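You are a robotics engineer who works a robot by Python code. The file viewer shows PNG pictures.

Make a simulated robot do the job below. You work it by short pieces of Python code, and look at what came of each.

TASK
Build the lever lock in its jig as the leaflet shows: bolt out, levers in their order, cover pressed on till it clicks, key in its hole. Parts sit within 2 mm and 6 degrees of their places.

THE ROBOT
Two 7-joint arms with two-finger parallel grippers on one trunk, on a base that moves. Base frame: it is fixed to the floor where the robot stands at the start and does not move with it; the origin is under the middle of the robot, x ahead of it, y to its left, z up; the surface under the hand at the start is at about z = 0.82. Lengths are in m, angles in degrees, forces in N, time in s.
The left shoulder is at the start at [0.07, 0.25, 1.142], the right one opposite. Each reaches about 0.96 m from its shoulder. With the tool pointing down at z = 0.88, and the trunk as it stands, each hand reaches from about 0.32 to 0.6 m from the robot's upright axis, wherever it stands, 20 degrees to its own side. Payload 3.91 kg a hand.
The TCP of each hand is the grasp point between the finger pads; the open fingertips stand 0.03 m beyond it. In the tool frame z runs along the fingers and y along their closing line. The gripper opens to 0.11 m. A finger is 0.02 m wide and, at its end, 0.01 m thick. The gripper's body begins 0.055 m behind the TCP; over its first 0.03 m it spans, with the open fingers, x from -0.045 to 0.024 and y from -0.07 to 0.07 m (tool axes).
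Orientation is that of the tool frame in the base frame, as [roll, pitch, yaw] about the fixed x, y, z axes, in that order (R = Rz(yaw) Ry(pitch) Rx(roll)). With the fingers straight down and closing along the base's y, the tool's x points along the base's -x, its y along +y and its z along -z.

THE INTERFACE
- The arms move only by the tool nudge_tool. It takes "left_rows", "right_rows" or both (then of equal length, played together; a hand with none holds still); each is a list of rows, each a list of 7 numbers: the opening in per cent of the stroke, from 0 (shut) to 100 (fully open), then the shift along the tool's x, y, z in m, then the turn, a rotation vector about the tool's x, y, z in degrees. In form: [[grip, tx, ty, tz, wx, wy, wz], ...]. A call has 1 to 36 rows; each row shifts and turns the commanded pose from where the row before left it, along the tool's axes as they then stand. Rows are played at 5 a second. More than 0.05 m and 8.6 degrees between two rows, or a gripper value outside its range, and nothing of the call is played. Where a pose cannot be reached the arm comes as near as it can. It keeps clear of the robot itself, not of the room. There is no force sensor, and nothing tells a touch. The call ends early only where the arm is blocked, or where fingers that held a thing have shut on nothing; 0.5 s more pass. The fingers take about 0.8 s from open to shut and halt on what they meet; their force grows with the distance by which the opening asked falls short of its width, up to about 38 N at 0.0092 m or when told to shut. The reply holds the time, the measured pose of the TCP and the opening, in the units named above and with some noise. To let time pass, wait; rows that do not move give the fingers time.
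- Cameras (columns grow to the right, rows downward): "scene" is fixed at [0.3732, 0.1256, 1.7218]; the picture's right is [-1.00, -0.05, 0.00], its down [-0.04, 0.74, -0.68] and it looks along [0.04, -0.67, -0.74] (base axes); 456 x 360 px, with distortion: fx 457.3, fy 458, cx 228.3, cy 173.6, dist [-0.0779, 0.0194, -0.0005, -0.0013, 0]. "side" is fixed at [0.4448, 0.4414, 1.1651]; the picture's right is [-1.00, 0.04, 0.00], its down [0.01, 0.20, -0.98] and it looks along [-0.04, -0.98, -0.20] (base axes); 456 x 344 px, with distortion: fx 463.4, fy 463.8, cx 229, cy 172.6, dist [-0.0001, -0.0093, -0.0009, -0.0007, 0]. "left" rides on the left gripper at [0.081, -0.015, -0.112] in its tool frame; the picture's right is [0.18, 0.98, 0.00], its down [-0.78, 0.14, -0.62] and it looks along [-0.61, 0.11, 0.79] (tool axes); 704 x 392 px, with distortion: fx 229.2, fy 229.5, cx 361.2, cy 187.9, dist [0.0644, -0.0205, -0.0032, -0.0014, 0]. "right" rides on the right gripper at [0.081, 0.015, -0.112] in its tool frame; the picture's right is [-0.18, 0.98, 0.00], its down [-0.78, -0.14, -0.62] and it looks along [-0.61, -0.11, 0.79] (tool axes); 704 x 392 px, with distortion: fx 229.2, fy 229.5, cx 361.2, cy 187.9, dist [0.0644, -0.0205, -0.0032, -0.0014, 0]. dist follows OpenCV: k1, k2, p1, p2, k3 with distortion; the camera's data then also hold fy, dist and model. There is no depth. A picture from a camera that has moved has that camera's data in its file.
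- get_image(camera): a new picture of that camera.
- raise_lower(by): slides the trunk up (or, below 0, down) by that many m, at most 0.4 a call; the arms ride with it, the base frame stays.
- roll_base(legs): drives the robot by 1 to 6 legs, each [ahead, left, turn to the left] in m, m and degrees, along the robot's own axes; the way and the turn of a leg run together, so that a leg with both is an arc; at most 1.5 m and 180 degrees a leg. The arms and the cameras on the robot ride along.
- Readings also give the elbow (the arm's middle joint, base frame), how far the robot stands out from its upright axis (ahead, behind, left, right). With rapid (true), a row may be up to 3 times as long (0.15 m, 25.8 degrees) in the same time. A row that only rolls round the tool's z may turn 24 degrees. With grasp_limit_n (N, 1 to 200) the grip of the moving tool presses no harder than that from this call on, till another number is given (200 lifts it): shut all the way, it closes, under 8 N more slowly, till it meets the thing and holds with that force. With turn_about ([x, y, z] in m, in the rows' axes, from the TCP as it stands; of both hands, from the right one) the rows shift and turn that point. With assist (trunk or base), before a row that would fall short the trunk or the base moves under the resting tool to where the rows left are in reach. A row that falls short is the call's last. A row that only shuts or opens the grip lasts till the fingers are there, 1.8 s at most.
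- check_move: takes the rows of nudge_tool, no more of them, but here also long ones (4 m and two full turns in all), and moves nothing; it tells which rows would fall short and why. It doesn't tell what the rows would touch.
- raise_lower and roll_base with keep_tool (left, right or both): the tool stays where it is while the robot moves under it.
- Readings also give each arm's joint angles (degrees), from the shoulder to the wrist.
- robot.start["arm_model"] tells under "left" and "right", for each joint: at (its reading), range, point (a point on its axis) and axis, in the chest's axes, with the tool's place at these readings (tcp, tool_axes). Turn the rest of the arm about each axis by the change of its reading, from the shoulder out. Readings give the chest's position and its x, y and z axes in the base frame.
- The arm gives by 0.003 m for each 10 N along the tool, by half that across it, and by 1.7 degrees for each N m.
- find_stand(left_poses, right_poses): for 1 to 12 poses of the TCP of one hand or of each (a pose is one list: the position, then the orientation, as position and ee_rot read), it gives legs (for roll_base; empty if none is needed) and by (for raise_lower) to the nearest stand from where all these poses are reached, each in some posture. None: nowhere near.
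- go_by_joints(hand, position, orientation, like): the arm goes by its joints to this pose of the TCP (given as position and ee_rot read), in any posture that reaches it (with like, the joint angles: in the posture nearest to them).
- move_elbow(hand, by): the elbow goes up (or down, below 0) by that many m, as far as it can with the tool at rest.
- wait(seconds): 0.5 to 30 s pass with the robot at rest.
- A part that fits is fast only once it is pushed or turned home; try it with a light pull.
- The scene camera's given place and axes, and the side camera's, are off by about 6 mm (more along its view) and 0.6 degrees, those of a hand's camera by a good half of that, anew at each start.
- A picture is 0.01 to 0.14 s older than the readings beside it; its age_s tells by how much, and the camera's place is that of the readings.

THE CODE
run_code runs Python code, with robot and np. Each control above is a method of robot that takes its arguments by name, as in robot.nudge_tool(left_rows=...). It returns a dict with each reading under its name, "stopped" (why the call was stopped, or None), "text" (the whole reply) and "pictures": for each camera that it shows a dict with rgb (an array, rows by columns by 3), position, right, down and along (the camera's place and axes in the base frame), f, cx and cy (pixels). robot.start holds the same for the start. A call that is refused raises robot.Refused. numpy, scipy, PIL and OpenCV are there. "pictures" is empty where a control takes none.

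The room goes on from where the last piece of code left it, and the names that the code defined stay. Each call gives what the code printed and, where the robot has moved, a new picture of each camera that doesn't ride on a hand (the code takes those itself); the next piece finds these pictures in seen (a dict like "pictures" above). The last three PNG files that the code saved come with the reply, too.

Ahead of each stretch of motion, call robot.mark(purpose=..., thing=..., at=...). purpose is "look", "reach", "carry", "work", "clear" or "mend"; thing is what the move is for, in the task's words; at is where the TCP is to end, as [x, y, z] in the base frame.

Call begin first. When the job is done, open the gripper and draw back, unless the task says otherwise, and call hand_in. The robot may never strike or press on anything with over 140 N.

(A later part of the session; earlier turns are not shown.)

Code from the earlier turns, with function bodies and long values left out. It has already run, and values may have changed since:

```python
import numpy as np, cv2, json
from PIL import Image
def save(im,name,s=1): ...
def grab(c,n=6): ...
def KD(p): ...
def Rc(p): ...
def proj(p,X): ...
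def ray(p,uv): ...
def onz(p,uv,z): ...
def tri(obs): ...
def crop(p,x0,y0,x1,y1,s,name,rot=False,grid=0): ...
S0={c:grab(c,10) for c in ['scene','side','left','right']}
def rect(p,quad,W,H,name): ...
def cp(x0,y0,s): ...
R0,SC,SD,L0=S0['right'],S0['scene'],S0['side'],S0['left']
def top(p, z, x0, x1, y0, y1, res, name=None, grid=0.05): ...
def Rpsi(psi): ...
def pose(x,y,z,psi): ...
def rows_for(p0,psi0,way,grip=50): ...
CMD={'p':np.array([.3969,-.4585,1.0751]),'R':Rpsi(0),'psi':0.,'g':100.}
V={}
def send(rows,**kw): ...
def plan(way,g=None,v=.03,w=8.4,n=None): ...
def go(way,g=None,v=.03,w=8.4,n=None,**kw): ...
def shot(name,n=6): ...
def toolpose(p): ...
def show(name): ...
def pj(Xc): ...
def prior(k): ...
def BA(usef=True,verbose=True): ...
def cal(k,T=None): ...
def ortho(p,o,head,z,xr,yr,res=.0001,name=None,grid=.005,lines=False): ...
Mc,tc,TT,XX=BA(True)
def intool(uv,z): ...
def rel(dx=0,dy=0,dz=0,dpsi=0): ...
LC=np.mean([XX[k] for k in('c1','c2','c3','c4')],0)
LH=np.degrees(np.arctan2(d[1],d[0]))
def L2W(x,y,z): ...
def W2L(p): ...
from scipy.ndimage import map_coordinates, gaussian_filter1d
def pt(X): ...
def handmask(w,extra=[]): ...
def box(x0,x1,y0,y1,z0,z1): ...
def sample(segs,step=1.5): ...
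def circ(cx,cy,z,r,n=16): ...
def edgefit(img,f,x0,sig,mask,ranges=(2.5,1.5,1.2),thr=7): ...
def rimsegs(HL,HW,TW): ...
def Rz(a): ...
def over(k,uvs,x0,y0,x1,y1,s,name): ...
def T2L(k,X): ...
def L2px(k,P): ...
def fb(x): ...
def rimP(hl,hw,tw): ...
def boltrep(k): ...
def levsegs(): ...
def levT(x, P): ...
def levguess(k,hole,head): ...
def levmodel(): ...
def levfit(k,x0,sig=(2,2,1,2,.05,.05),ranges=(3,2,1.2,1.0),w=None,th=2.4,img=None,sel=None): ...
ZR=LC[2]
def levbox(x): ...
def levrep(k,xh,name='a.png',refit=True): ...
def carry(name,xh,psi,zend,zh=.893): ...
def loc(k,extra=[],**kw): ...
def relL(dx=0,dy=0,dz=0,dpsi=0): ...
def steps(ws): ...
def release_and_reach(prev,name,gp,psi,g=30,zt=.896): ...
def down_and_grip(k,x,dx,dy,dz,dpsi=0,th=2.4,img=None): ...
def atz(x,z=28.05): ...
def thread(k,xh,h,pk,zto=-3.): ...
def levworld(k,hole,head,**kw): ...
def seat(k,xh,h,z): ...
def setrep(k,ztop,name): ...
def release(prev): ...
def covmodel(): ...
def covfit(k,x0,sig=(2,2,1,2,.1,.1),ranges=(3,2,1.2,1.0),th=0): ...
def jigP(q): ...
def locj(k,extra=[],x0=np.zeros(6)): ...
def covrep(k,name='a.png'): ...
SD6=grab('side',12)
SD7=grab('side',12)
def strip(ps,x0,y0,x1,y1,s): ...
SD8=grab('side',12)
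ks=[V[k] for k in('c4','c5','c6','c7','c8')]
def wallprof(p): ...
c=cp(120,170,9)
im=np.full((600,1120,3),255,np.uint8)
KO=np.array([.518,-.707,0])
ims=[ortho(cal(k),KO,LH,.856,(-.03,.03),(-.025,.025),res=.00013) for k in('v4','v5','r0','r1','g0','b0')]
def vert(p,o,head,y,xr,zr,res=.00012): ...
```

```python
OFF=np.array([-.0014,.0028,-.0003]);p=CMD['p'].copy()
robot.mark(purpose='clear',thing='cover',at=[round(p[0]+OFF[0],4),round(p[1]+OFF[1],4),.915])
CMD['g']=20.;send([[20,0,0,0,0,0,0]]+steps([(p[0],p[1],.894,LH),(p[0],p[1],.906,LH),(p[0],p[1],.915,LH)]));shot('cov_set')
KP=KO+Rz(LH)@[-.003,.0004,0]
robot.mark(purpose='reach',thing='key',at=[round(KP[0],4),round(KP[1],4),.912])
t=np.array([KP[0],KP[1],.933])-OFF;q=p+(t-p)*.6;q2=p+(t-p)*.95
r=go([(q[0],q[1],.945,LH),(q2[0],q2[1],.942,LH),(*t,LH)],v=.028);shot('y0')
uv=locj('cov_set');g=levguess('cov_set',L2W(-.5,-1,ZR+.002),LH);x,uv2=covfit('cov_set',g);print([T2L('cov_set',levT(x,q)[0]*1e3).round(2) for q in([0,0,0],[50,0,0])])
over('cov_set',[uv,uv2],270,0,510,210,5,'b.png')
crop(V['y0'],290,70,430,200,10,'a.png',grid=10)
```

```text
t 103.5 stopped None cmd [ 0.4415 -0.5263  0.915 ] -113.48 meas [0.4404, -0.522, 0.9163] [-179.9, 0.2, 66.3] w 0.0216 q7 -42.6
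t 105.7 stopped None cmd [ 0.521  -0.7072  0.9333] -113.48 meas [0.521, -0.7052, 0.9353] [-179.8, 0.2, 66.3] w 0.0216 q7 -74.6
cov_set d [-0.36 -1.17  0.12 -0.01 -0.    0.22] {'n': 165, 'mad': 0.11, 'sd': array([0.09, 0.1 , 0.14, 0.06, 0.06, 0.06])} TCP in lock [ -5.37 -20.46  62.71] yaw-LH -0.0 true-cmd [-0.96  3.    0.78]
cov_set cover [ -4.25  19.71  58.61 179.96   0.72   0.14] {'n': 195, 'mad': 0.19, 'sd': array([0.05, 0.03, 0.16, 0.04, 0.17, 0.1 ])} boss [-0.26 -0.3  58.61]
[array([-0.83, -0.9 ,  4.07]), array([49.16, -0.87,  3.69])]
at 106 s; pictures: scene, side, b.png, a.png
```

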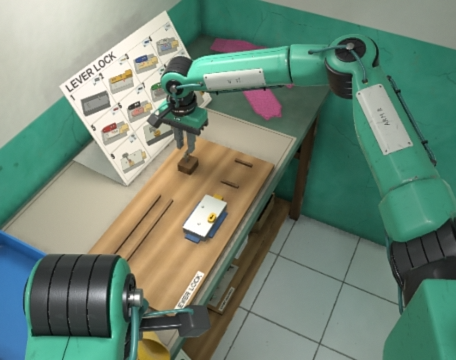

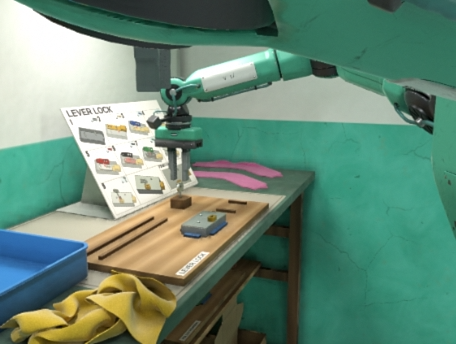

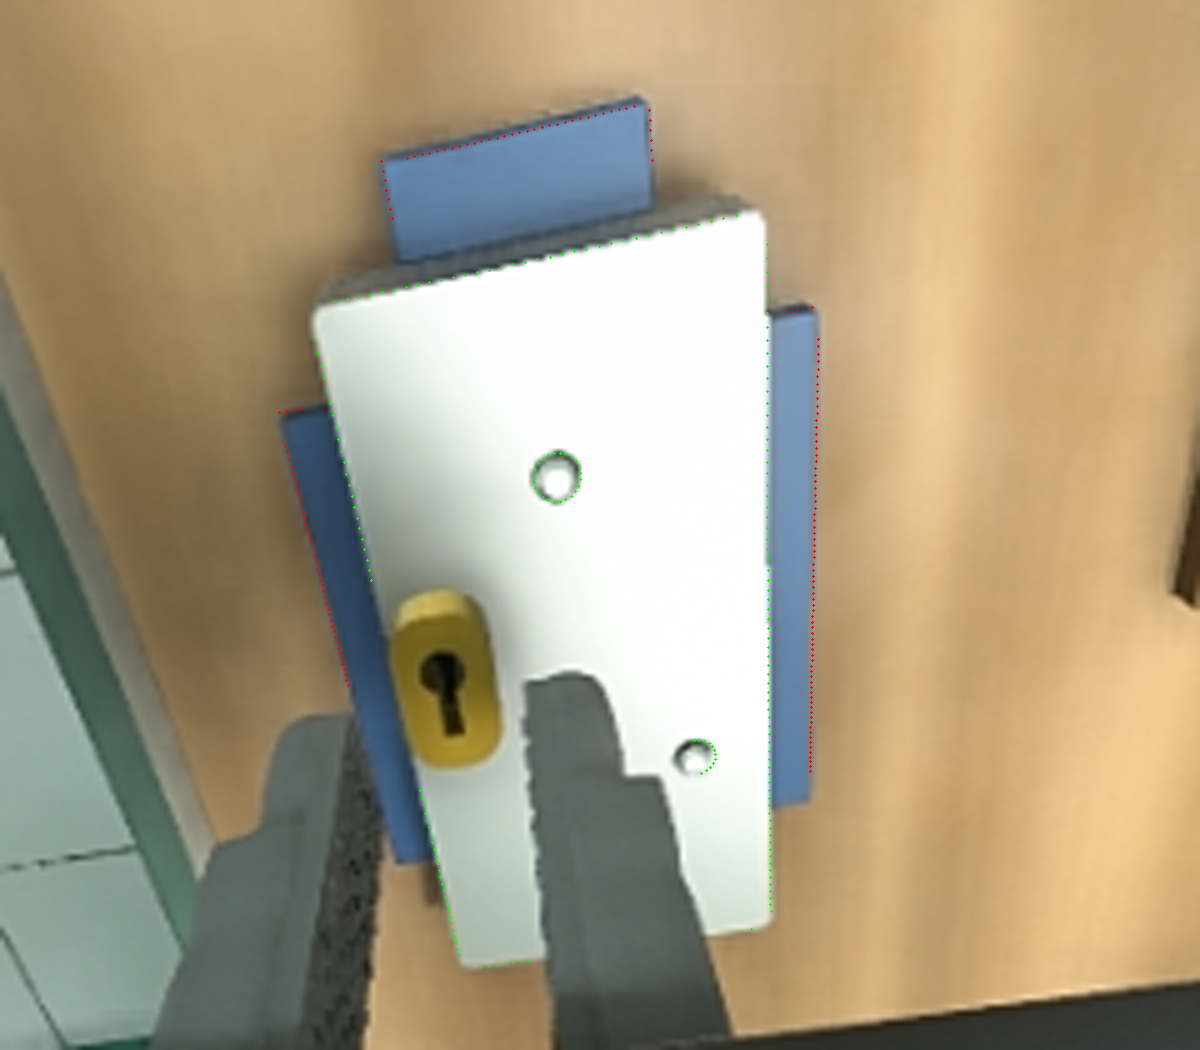

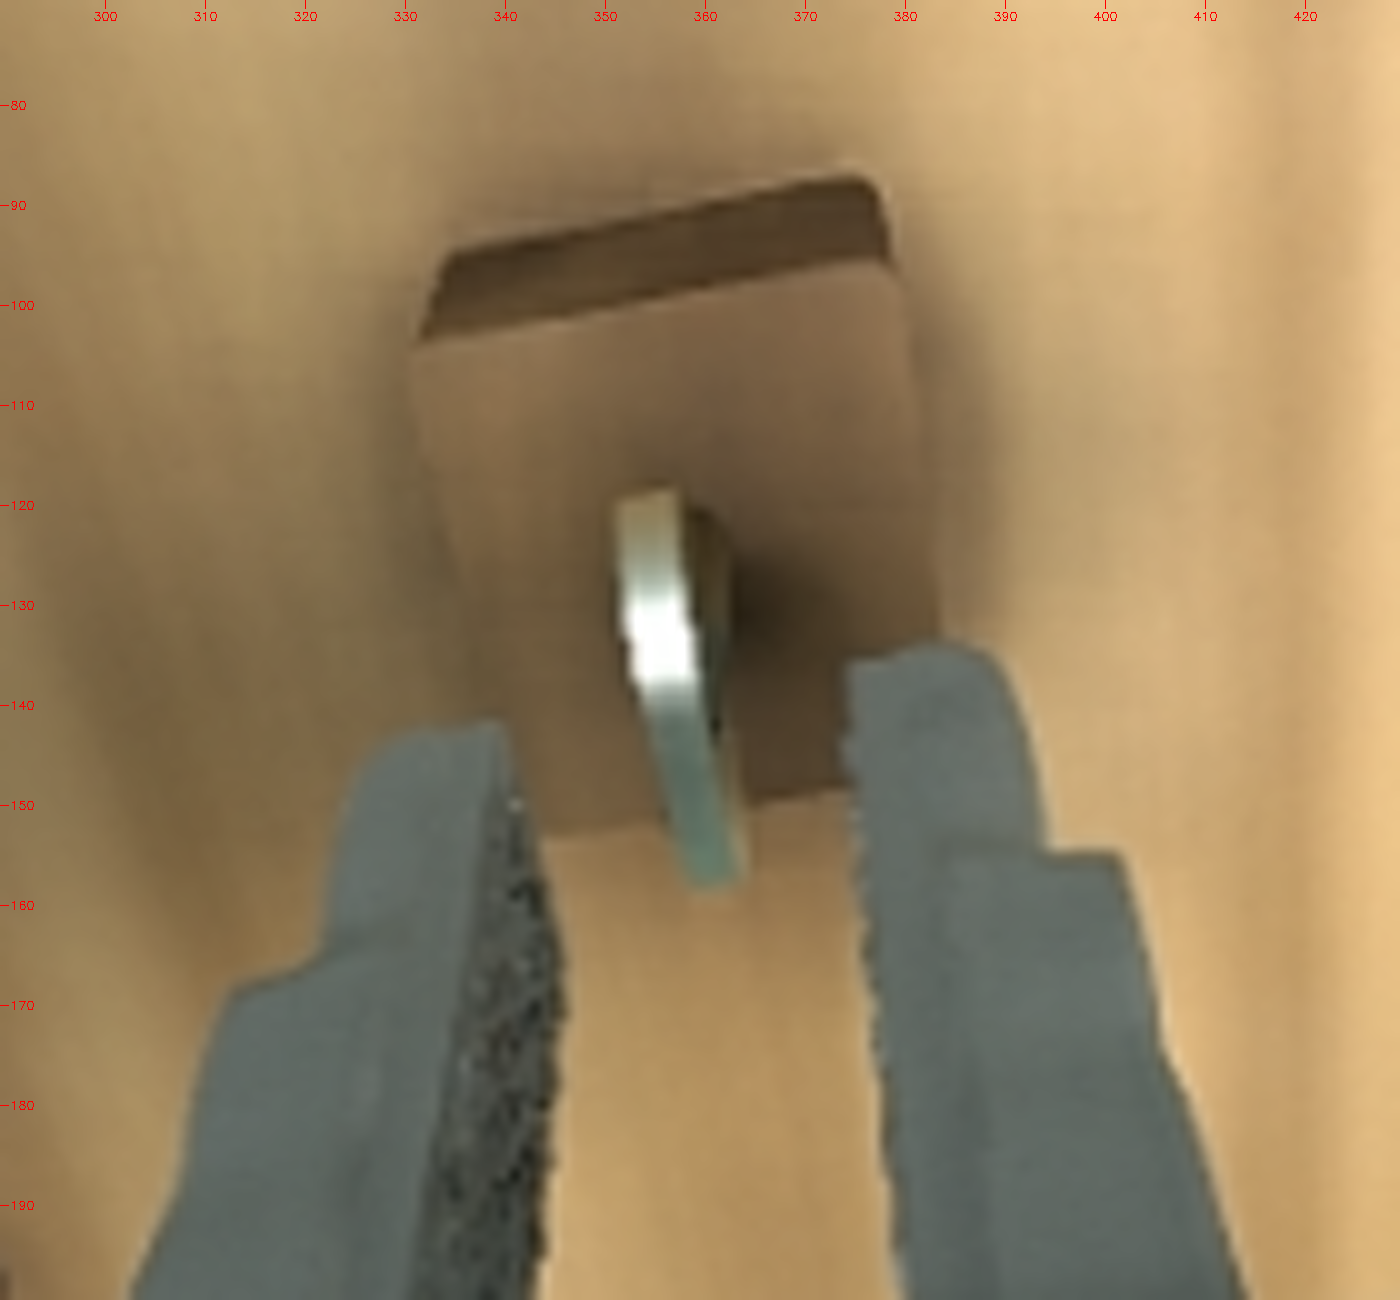

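```python
Pk,Dk=sample([((-20.2,-16,0),(-20.2,16,0)),((-20.2,-16,-22),(-20.2,16,-22)),((25.4,-16,0),(25.4,16,0)),((-16,-20.2,0),(22,-20.2,0)),((-16,20.2,0),(22,20.2,0))],1.)
def blockfit(k,bow):
    g=levguess(k,[KP[0],KP[1],.856],LH)
    x,info,uv=edgefit(V[k]['rgb'],lambda x:(levT(x,Pk),levT(x,Pk+.1*Dk)),g,np.array([2,2,.7,1,.05,.05]),handmask(V[k]['log']['right_width'],[bow]),(2.5,1.5,1,1),thr=4)
    print(k,'block guess',g.round(2),'fit',x.round(2),info);return x,uv
xb0,uv=blockfit('y0',box(-15,15,-3,3,37,58))
def bowpts(cx,cy,cz,a=15,b=10):
    an=np.arange(60)*np.pi/30;return np.r_[np.c_[cx+a*np.cos(an),np.full(60,cy+2.5),cz+b*np.sin(an)],np.c_[cx+a*np.cos(an),np.full(60,cy-2.5),cz+b*np.sin(an)][30:]]/1e3
c10=cp(290,70,10)
print(intool([c10(614,497),c10(679,487)],.0505)*1e3,intool([c10(690,890),c10(742,884)],.044)*1e3)
over('y0',[uv,pt(bowpts(xb0[0],xb0[1],xb0[2]-31))],290,70,430,200,10,'a.png');save(V['y0']['rgb'],'b.png',2)
```

```text
y0 block guess [  0.78  -1.52  78.98 179.63   0.22   0.15] fit [  0.08  -1.07  78.09 179.53   1.27   0.15] {'n': 104, 'mad': 0.1, 'sd': array([0.13, 0.07, 0.42, 0.19, 0.17, 0.05])}
[[15.49022508 -3.63560363 50.5       ]
 [15.38550816  1.0690566  50.5       ]] [[-13.23332897  -3.46891873  44.        ]
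 [-13.42040365   0.56719855  44.        ]]
at 106 s; pictures: a.png, b.png
```

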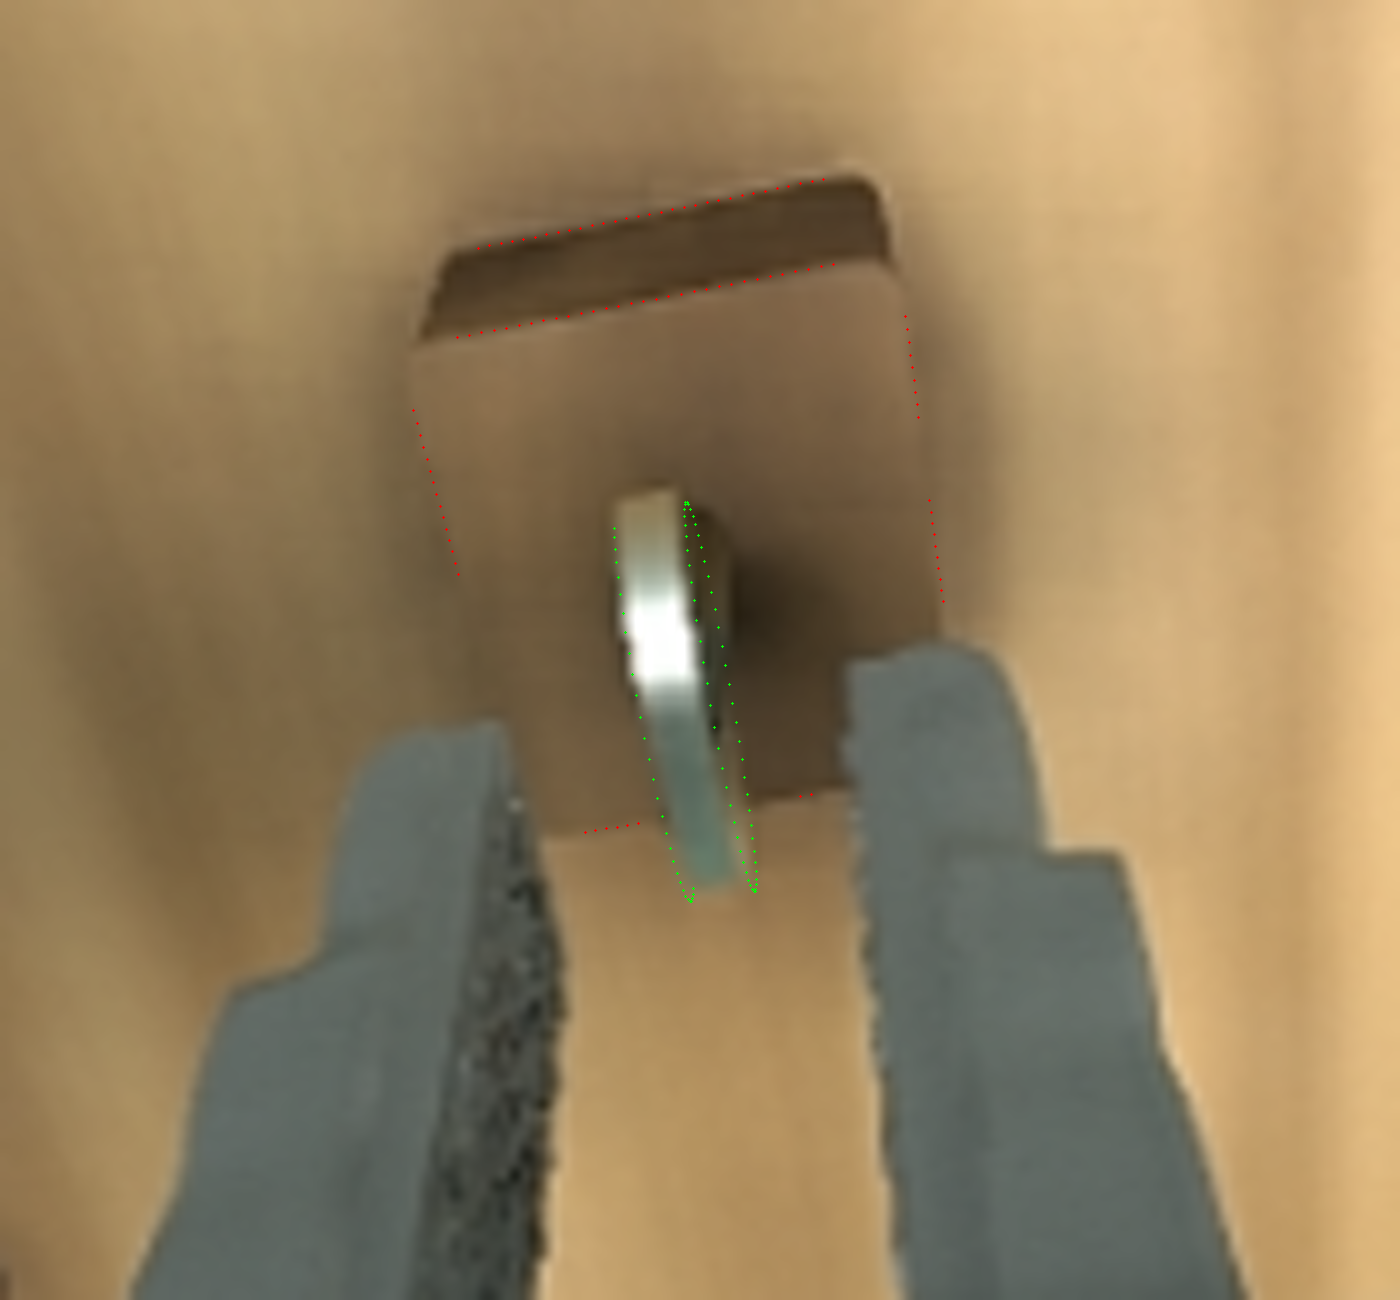

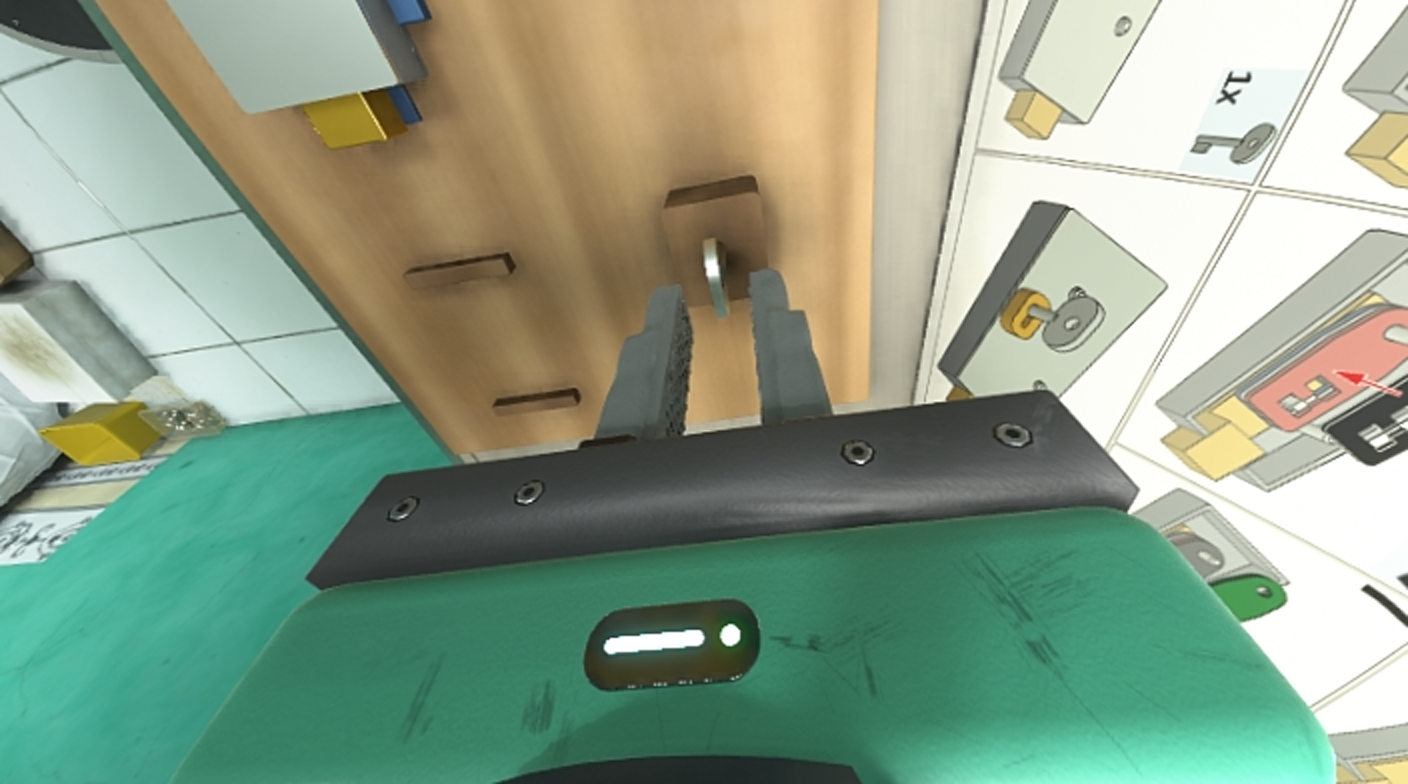

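```python
r=go([rel(.4,-1.2,8,.3),rel(.4,-1.2,22,.3)],n=4);shot('y1')
def blockfit(k,bow,d=np.zeros(3)):
    g=levguess(k,[KP[0],KP[1],.8555],LH);g[:3]+=d
    def f(x):
        P=Pk.copy();P[P[:,2]<0,2]=-x[4];xx=np.r_[x[:4],g[4:]];return levT(xx,P),levT(xx,P+.1*Dk)
    x,info,uv=edgefit(V[k]['rgb'],f,np.r_[g[:4],21.5],np.array([2,2,.7,1,2]),handmask(V[k]['log']['right_width'],[bow]),(2.5,1.5,1,1),thr=4)
    print(k,'block guess',g.round(2),'fit',x.round(2),info);return np.r_[x[:4],g[4:]],uv
blockfit('y0',box(-15,15,-3,3,37,58));xb1,uv=blockfit('y1',box(-15,15,-3,3,15,36))
over('y1',[uv,pt(bowpts(xb1[0],xb1[1],xb1[2]-31)),pt(levT(xb1,circ(0,0,0,3.4)[0]))],290,70,430,200,10,'a.png')
crop(V['y1'],60,0,230,110,8,'b.png')
```

```text
t 106.8 stopped None cmd [ 0.52   -0.7064  0.9113] -113.18 meas [0.5192, -0.7058, 0.9129] [-179.7, 0.1, 66.7] w 0.0216 q7 -75.2
y0 block guess [  0.79  -1.52  79.48 179.63   0.22   0.15] fit [ -0.28  -1.15  78.9  179.59  23.88] {'n': 103, 'mad': 0.1, 'sd': array([0.12, 0.06, 0.35, 0.18, 0.26])}
y1 block guess [   0.97    0.14   56.84 -179.7     0.3     0.23] fit [  -0.19    0.15   55.99 -180.01   23.72] {'n': 77, 'mad': 0.1, 'sd': array([0.2 , 0.13, 0.56, 0.19, 0.23])}
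at 107 s; pictures: scene, side, a.png, b.png
```

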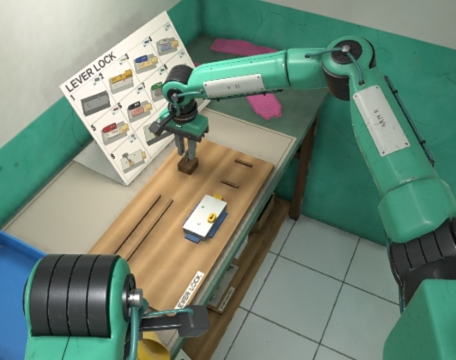

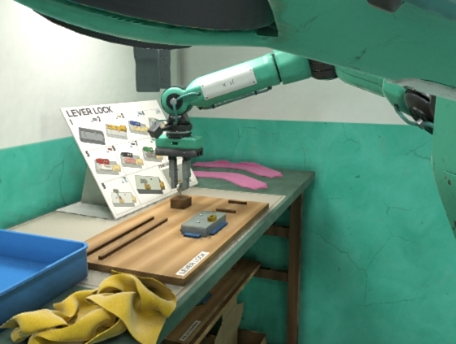

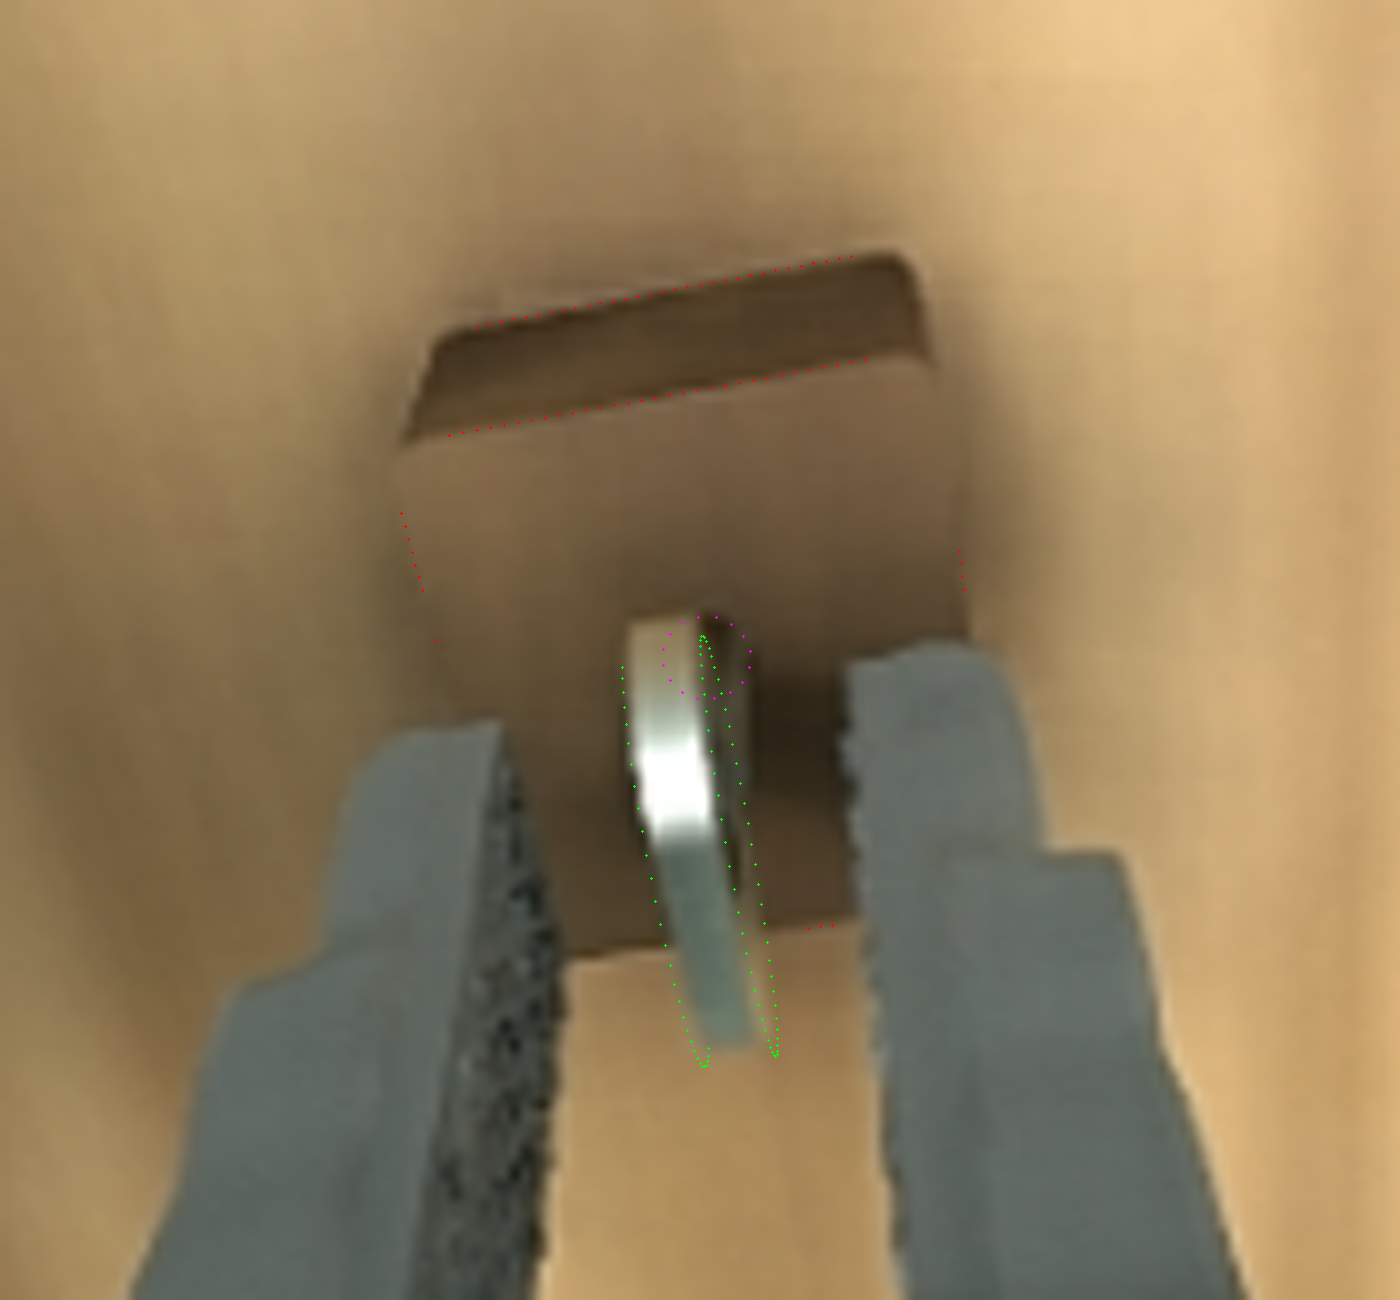

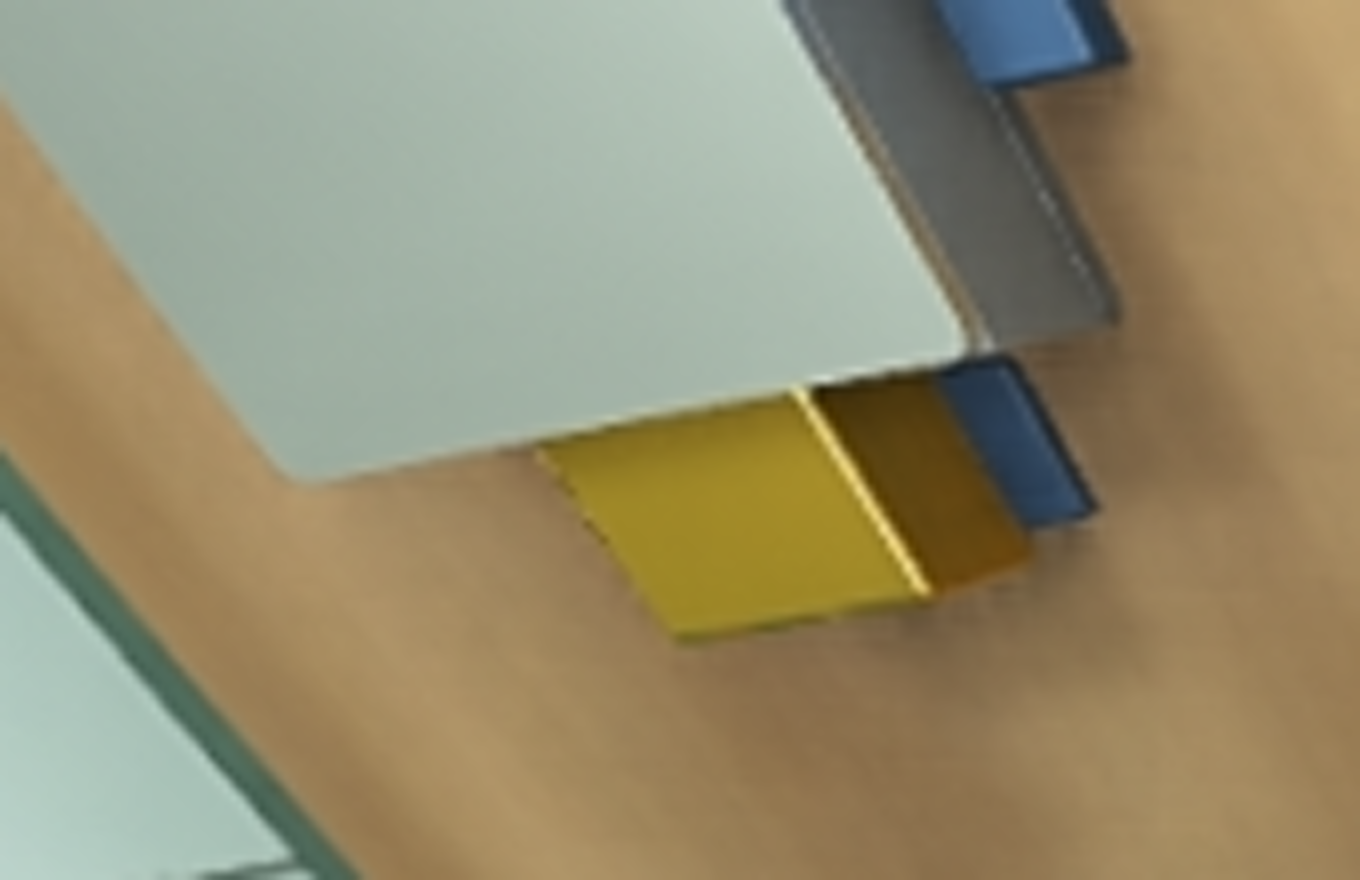

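```python
r=send([[0,0,0,0,0,0,0]]);shot('y2')
Pk,Dk=sample([((-20,-16,0),(-20,16,0)),((-20,-16,-22),(-20,16,-22)),((25,-16,0),(25,16,0)),((-16,-20,0),(22,-20,0)),((-16,20,0),(22,20,0))],1.)
def blockfit(k,bow):
    g=levguess(k,[KP[0],KP[1],.8578],LH)
    def f(x):
        P=Pk.copy();P[P[:,2]<0,2]=-x[4];xx=np.r_[x[:4],g[4:]];return levT(xx,P),levT(xx,P+.1*Dk)
    x,info,uv=edgefit(V[k]['rgb'],f,np.r_[g[:4],23.7],np.array([2,2,.7,1,.3]),handmask(V[k]['log']['right_width'],[bow]),(2.5,1.5,1,1),thr=4)
    print(k,'block guess',g.round(2),'fit',x.round(2),info);return np.r_[x[:4],g[4:]],uv
blockfit('y0',box(-15,15,-3,3,37,58));blockfit('y1',box(-15,15,-3,3,15,36));xb2,uv=blockfit('y2',box(-15,15,-3,3,15,36))
over('y2',[uv,pt(bowpts(xb2[0],xb2[1],xb2[2]-29)),pt(levT(xb2,circ(0,0,0,3.4)[0]))],290,70,430,200,10,'a.png')
print('hole axis at 21 deep',levT(xb2,[0,0,-21])*1e3)
```

```text
t 107.4 stopped None cmd [ 0.52   -0.7064  0.9113] -113.18 meas [0.5198, -0.7048, 0.9137] [-179.8, 0.0, 66.7] w 0.0036 q7 -75.2
y0 block guess [  0.78  -1.52  77.18 179.63   0.22   0.15] fit [  0.56  -0.98  76.69 179.56  23.65] {'n': 103, 'mad': 0.1, 'sd': array([0.11, 0.07, 0.35, 0.18, 0.2 ])}
y1 block guess [   0.95    0.13   54.54 -179.7     0.3     0.23] fit [   0.6     0.33   54.19 -179.99   23.55] {'n': 78, 'mad': 0.1, 'sd': array([0.15, 0.12, 0.43, 0.19, 0.19])}
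y2 block guess [   0.68   -0.58   55.28 -179.72    0.09    0.09] fit [  -0.08   -0.16   54.57 -179.82   23.52] {'n': 101, 'mad': 0.1, 'sd': array([0.13, 0.05, 0.38, 0.16, 0.19])}
hole axis at 21 deep [[-0.04304978 -0.13054154 75.57384784]]
at 107 s; pictures: scene, side, a.png
```

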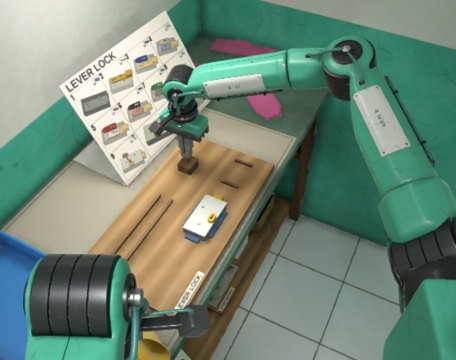

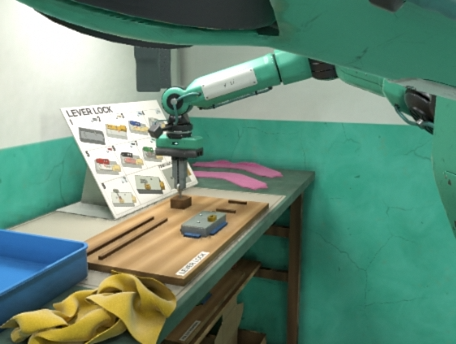

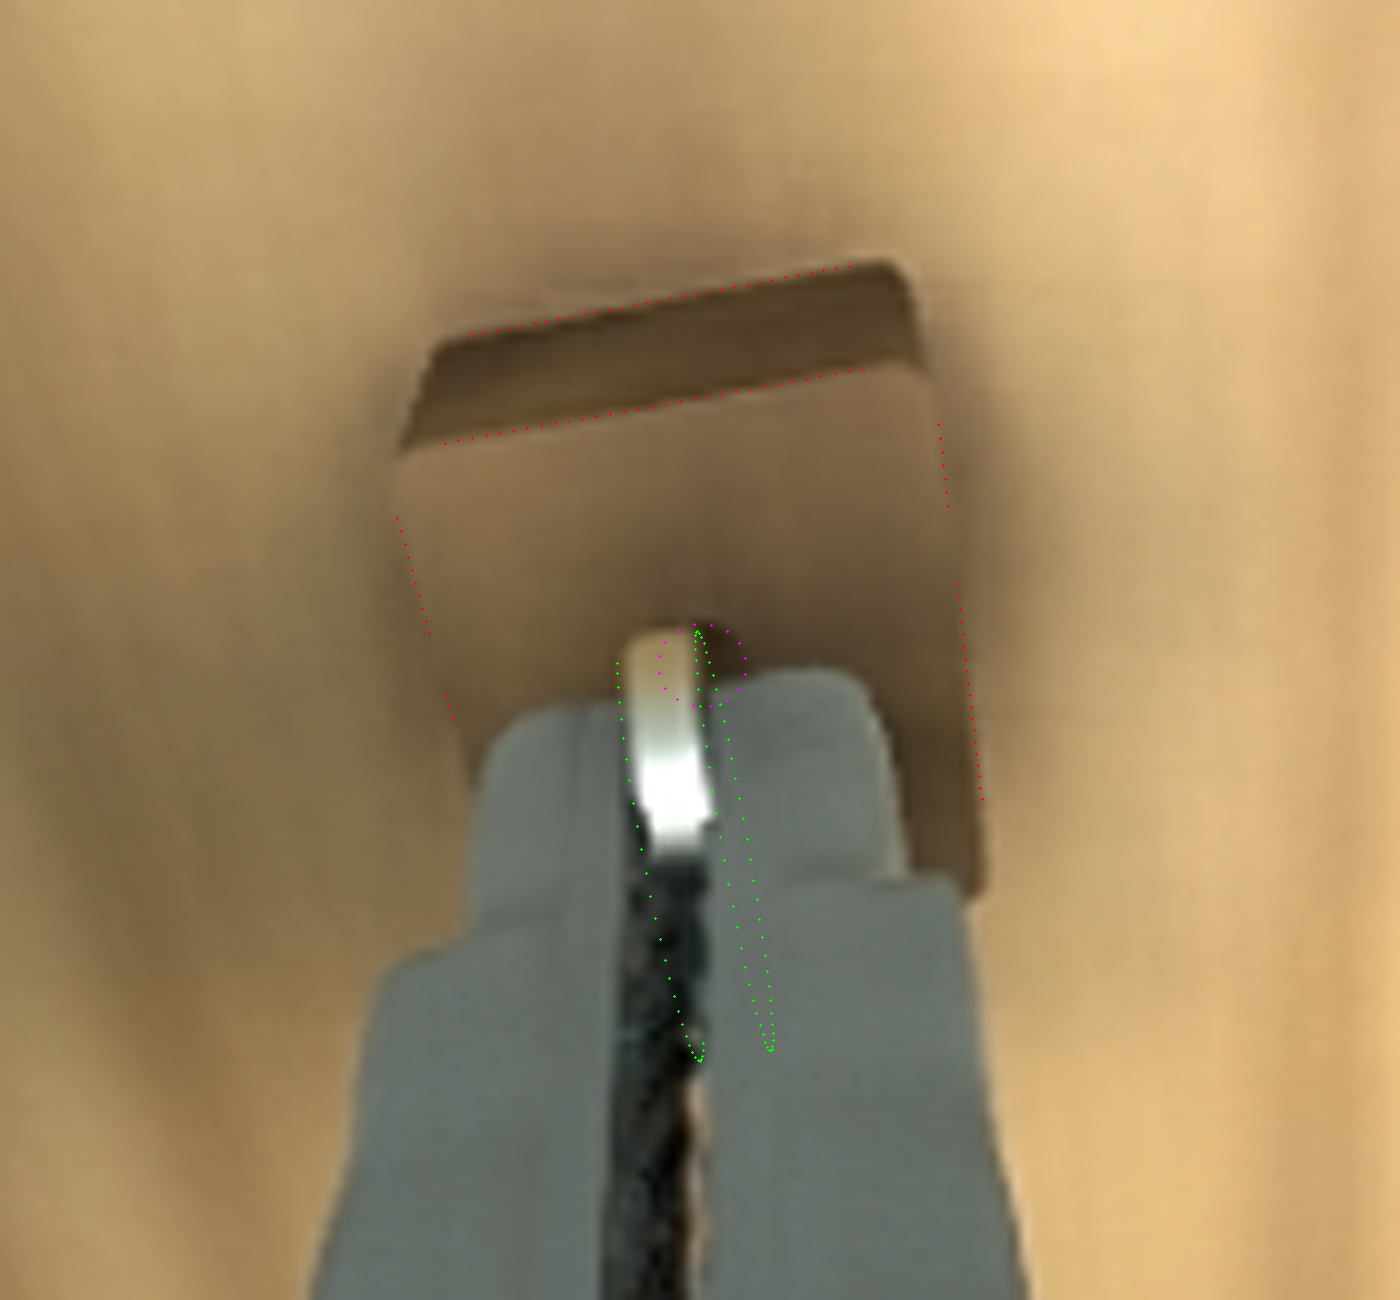

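```python
OFF=np.array([-.0013,.0028,.0004])
robot.mark(purpose='carry',thing='key',at=L2W(-8.5,-20.9,.914).round(4).tolist())
t=L2W(-8.5,-20.8,.951)-OFF;p=CMD['p'];ps=CMD['psi']
r1=steps([(p[0],p[1],p[2]+dz,ps) for dz in(.004,.011,.019,.028,.037,.044)])
sv=dict(CMD);CMD['p']=p+[0,0,.044];q=p+(t-p)*.93
r2=plan([((p[0]+t[0])/2,(p[1]+t[1])/2,.965,(ps+LH)/2),(q[0],q[1],.959,LH),(*t,LH)],v=.025);CMD.update(sv)
r=send(r1+r2);shot('y3')
uv=locj('y3');g=levguess('y3',L2W(-.6,-1,ZR+.0025),LH);x,uv2=covfit('y3',g)
over('y3',[uv,uv2],270,0,510,210,5,'b.png');crop(V['y3'],325,90,395,160,18,'a.png',grid=10)
crop(grab('side',10),175,160,245,240,14,'c.png')
```

```text
t 111.0 stopped None cmd [ 0.4427 -0.5231  0.9506] -113.48 meas [0.4426, -0.521, 0.9525] [-179.9, 0.0, 66.7] w 0.0036 q7 -42.9
y3 d [-0.12  0.16  0.66  0.01 -0.    0.09] {'n': 181, 'mad': 0.1, 'sd': array([0.13, 0.13, 0.17, 0.06, 0.06, 0.06])} TCP in lock [ -8.33 -20.27  99.99] yaw-LH 0.4 true-cmd [-0.88  2.44  2.46]
y3 cover [  -7.18   19.39   94.65 -179.58    0.69    0.06] {'n': 182, 'mad': 0.12, 'sd': array([0.06, 0.04, 0.2 , 0.06, 0.17, 0.1 ])} boss [-3.03 -0.58 94.62]
at 111 s; pictures: scene, side, b.png, a.png, c.png
```

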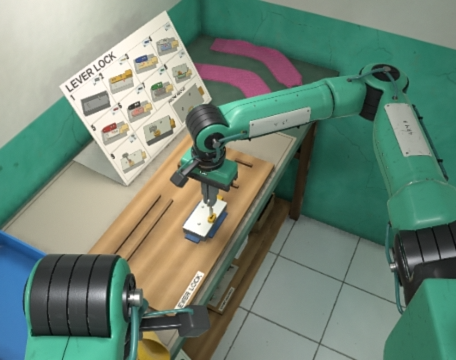

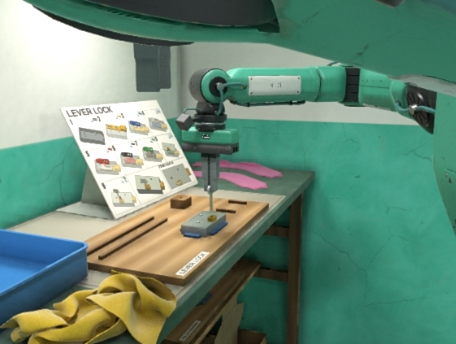

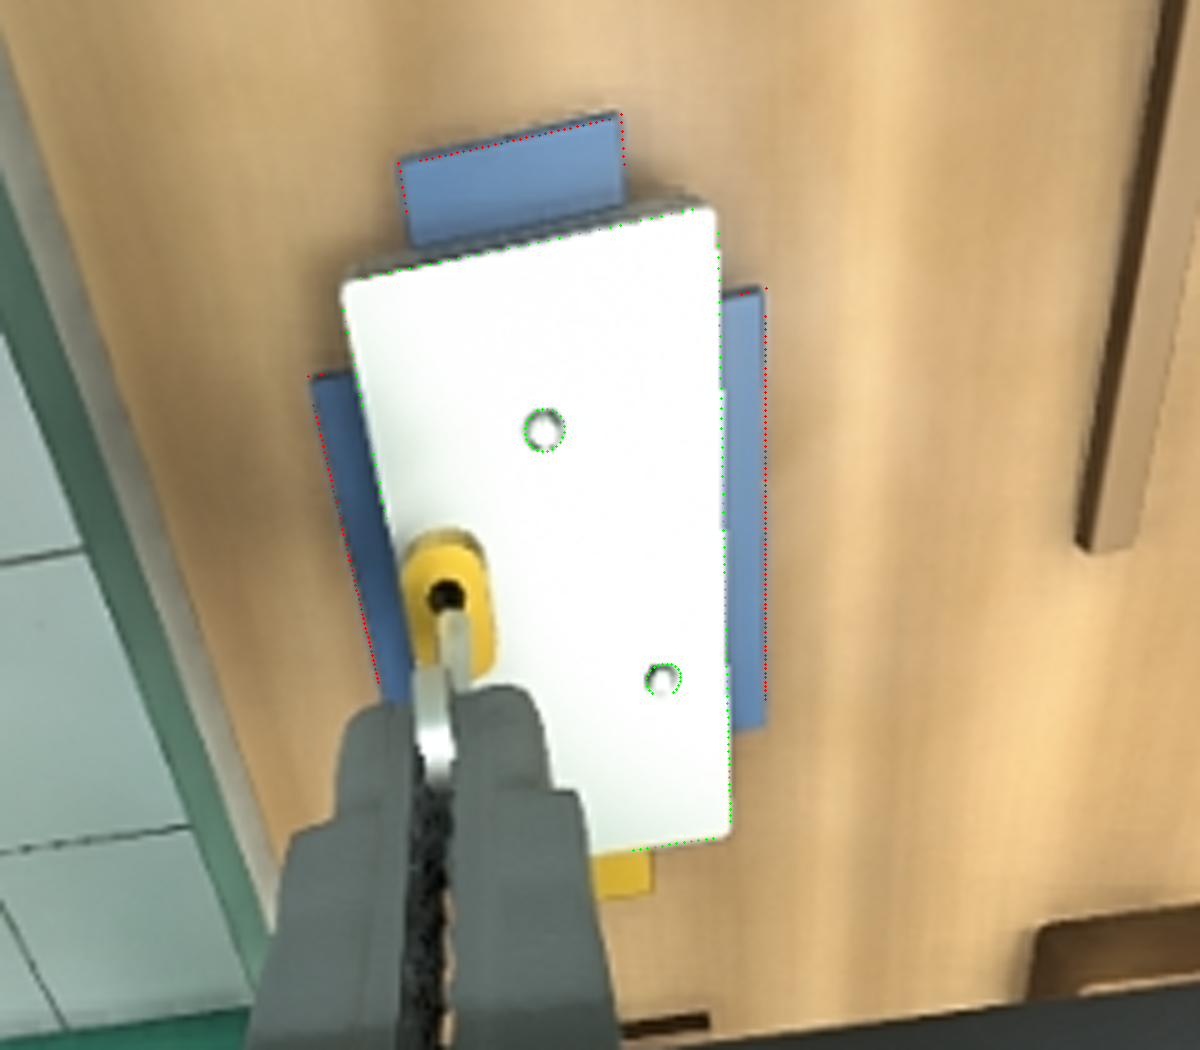

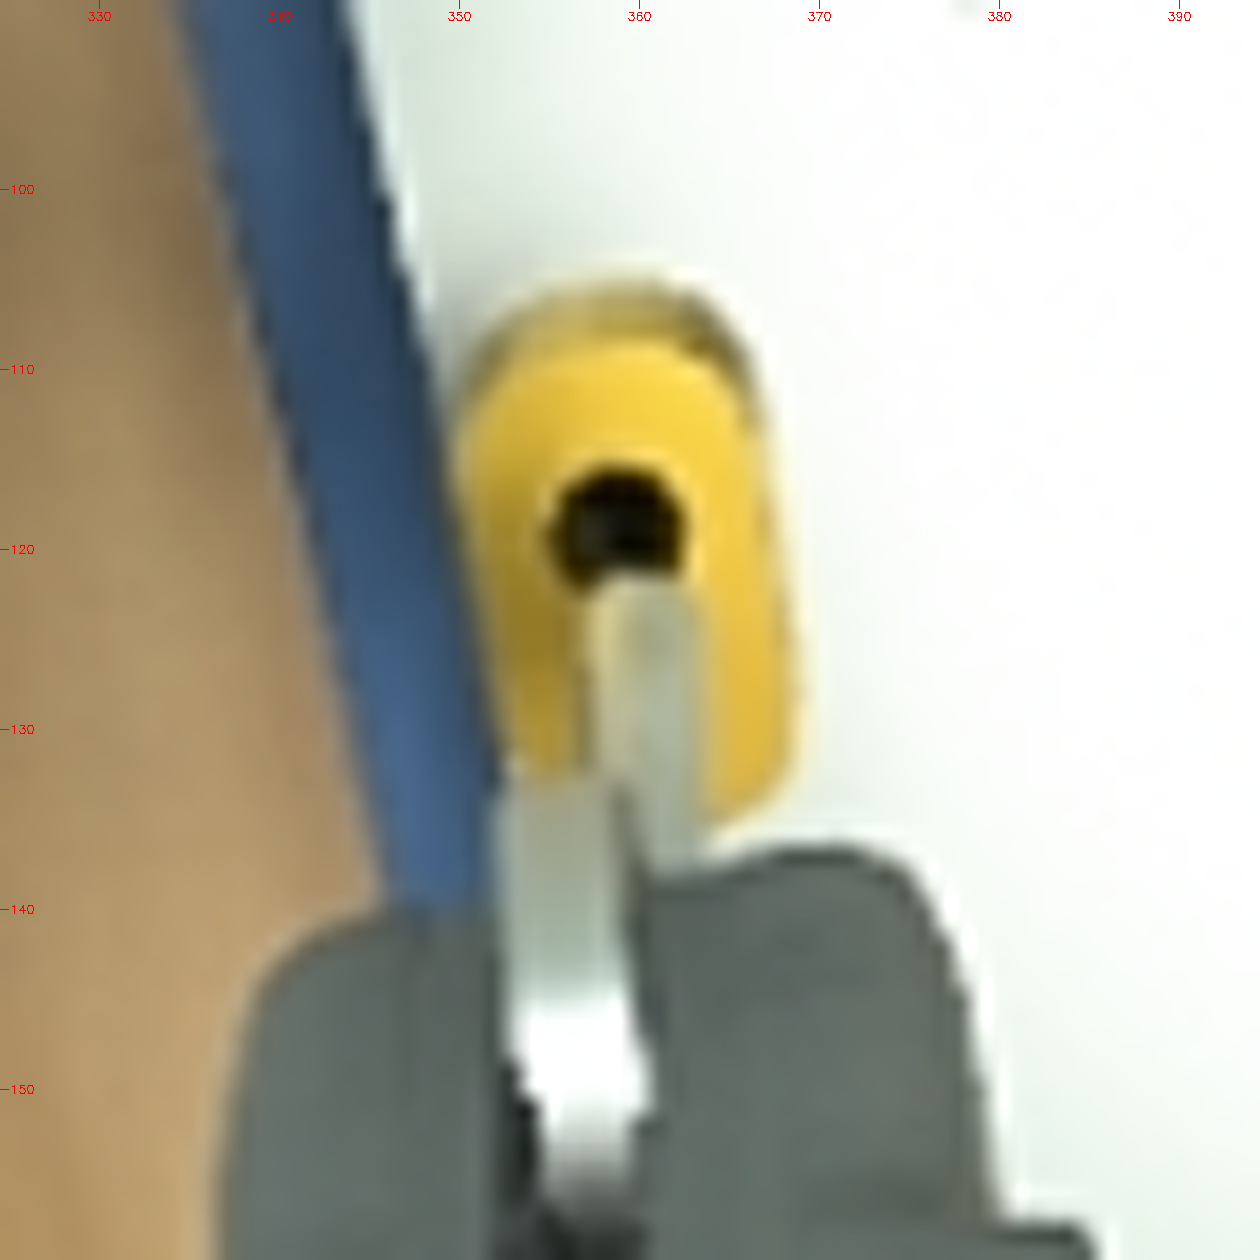

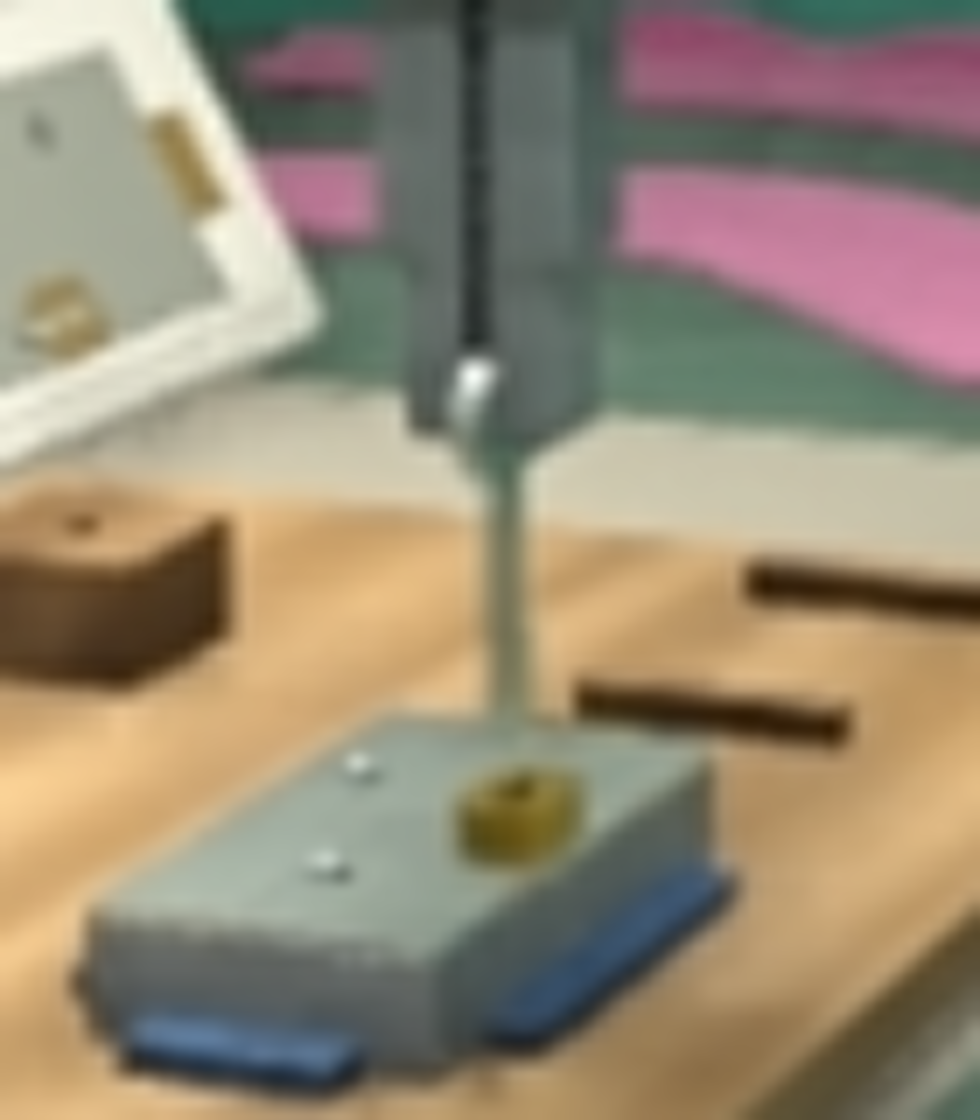

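```python
c18=cp(325,90,18)
for z in(74,75,76,77,78): print(z,(intool(c18(645,573),z/1e3)[0]*1e3).round(2),(intool([c18(588,625),c18(702,615)],z/1e3)*1e3).round(2).tolist())
def khfit(k,z,x0=(0,0)):
    P,D=circ(0,0,0,1,40);m=P[:,0]>-.35;P=P[m];D=D[m]
    f=lambda x:((P*x[2]+[x[0],x[1],z])/1e3,(P*x[2]+.1*D+[x[0],x[1],z])/1e3)
    x,info,uv=edgefit(V[k]['rgb'][...,0],f,[*x0,3.4],np.array([2,2,.2]),np.zeros((392,704),np.uint8),(2,1.2,1));print(k,'keyhole',x.round(2),info);return x,uv
for z in(87,88,89): khfit('y3',z)
for k,z in(('c9',22.6),('cov_set',51.0)): 
    x,_=khfit(k,z,(3,0));print(T2L(k,[x[0],x[1],z]))
```

```text
74 [ 3.63  0.93 74.  ] [[1.69, -2.1, 74.0], [1.23, 3.16, 74.0]]
75 [ 3.24  0.86 75.  ] [[1.29, -2.19, 75.0], [0.83, 3.1, 75.0]]
76 [ 2.85  0.78 76.  ] [[0.89, -2.28, 76.0], [0.42, 3.04, 76.0]]
77 [ 2.46  0.71 77.  ] [[0.49, -2.37, 77.0], [0.02, 2.97, 77.0]]
78 [ 2.07  0.63 78.  ] [[0.09, -2.46, 78.0], [-0.38, 2.91, 78.0]]
y3 keyhole [ 0.68 -0.99  3.25] {'n': 25, 'mad': 0.09, 'sd': array([0.12, 0.07, 0.08])}
y3 keyhole [ 0.31 -1.06  3.27] {'n': 25, 'mad': 0.09, 'sd': array([0.12, 0.07, 0.08])}
y3 keyhole [-0.07 -1.14  3.28] {'n': 25, 'mad': 0.09, 'sd': array([0.13, 0.07, 0.08])}
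c9 keyhole [ 3.15 -0.15  3.33] {'n': 25, 'mad': 0.08, 'sd': array([0.1 , 0.06, 0.06])}
[ -8.62128022 -21.45893543  11.70373923]
cov_set keyhole [ 3.2  -0.9   3.37] {'n': 25, 'mad': 0.01, 'sd': array([0.11, 0.06, 0.07])}
[ -8.31586227 -21.48301491  11.69330948]
at 111 s; pictures: none, as the robot has not moved
```

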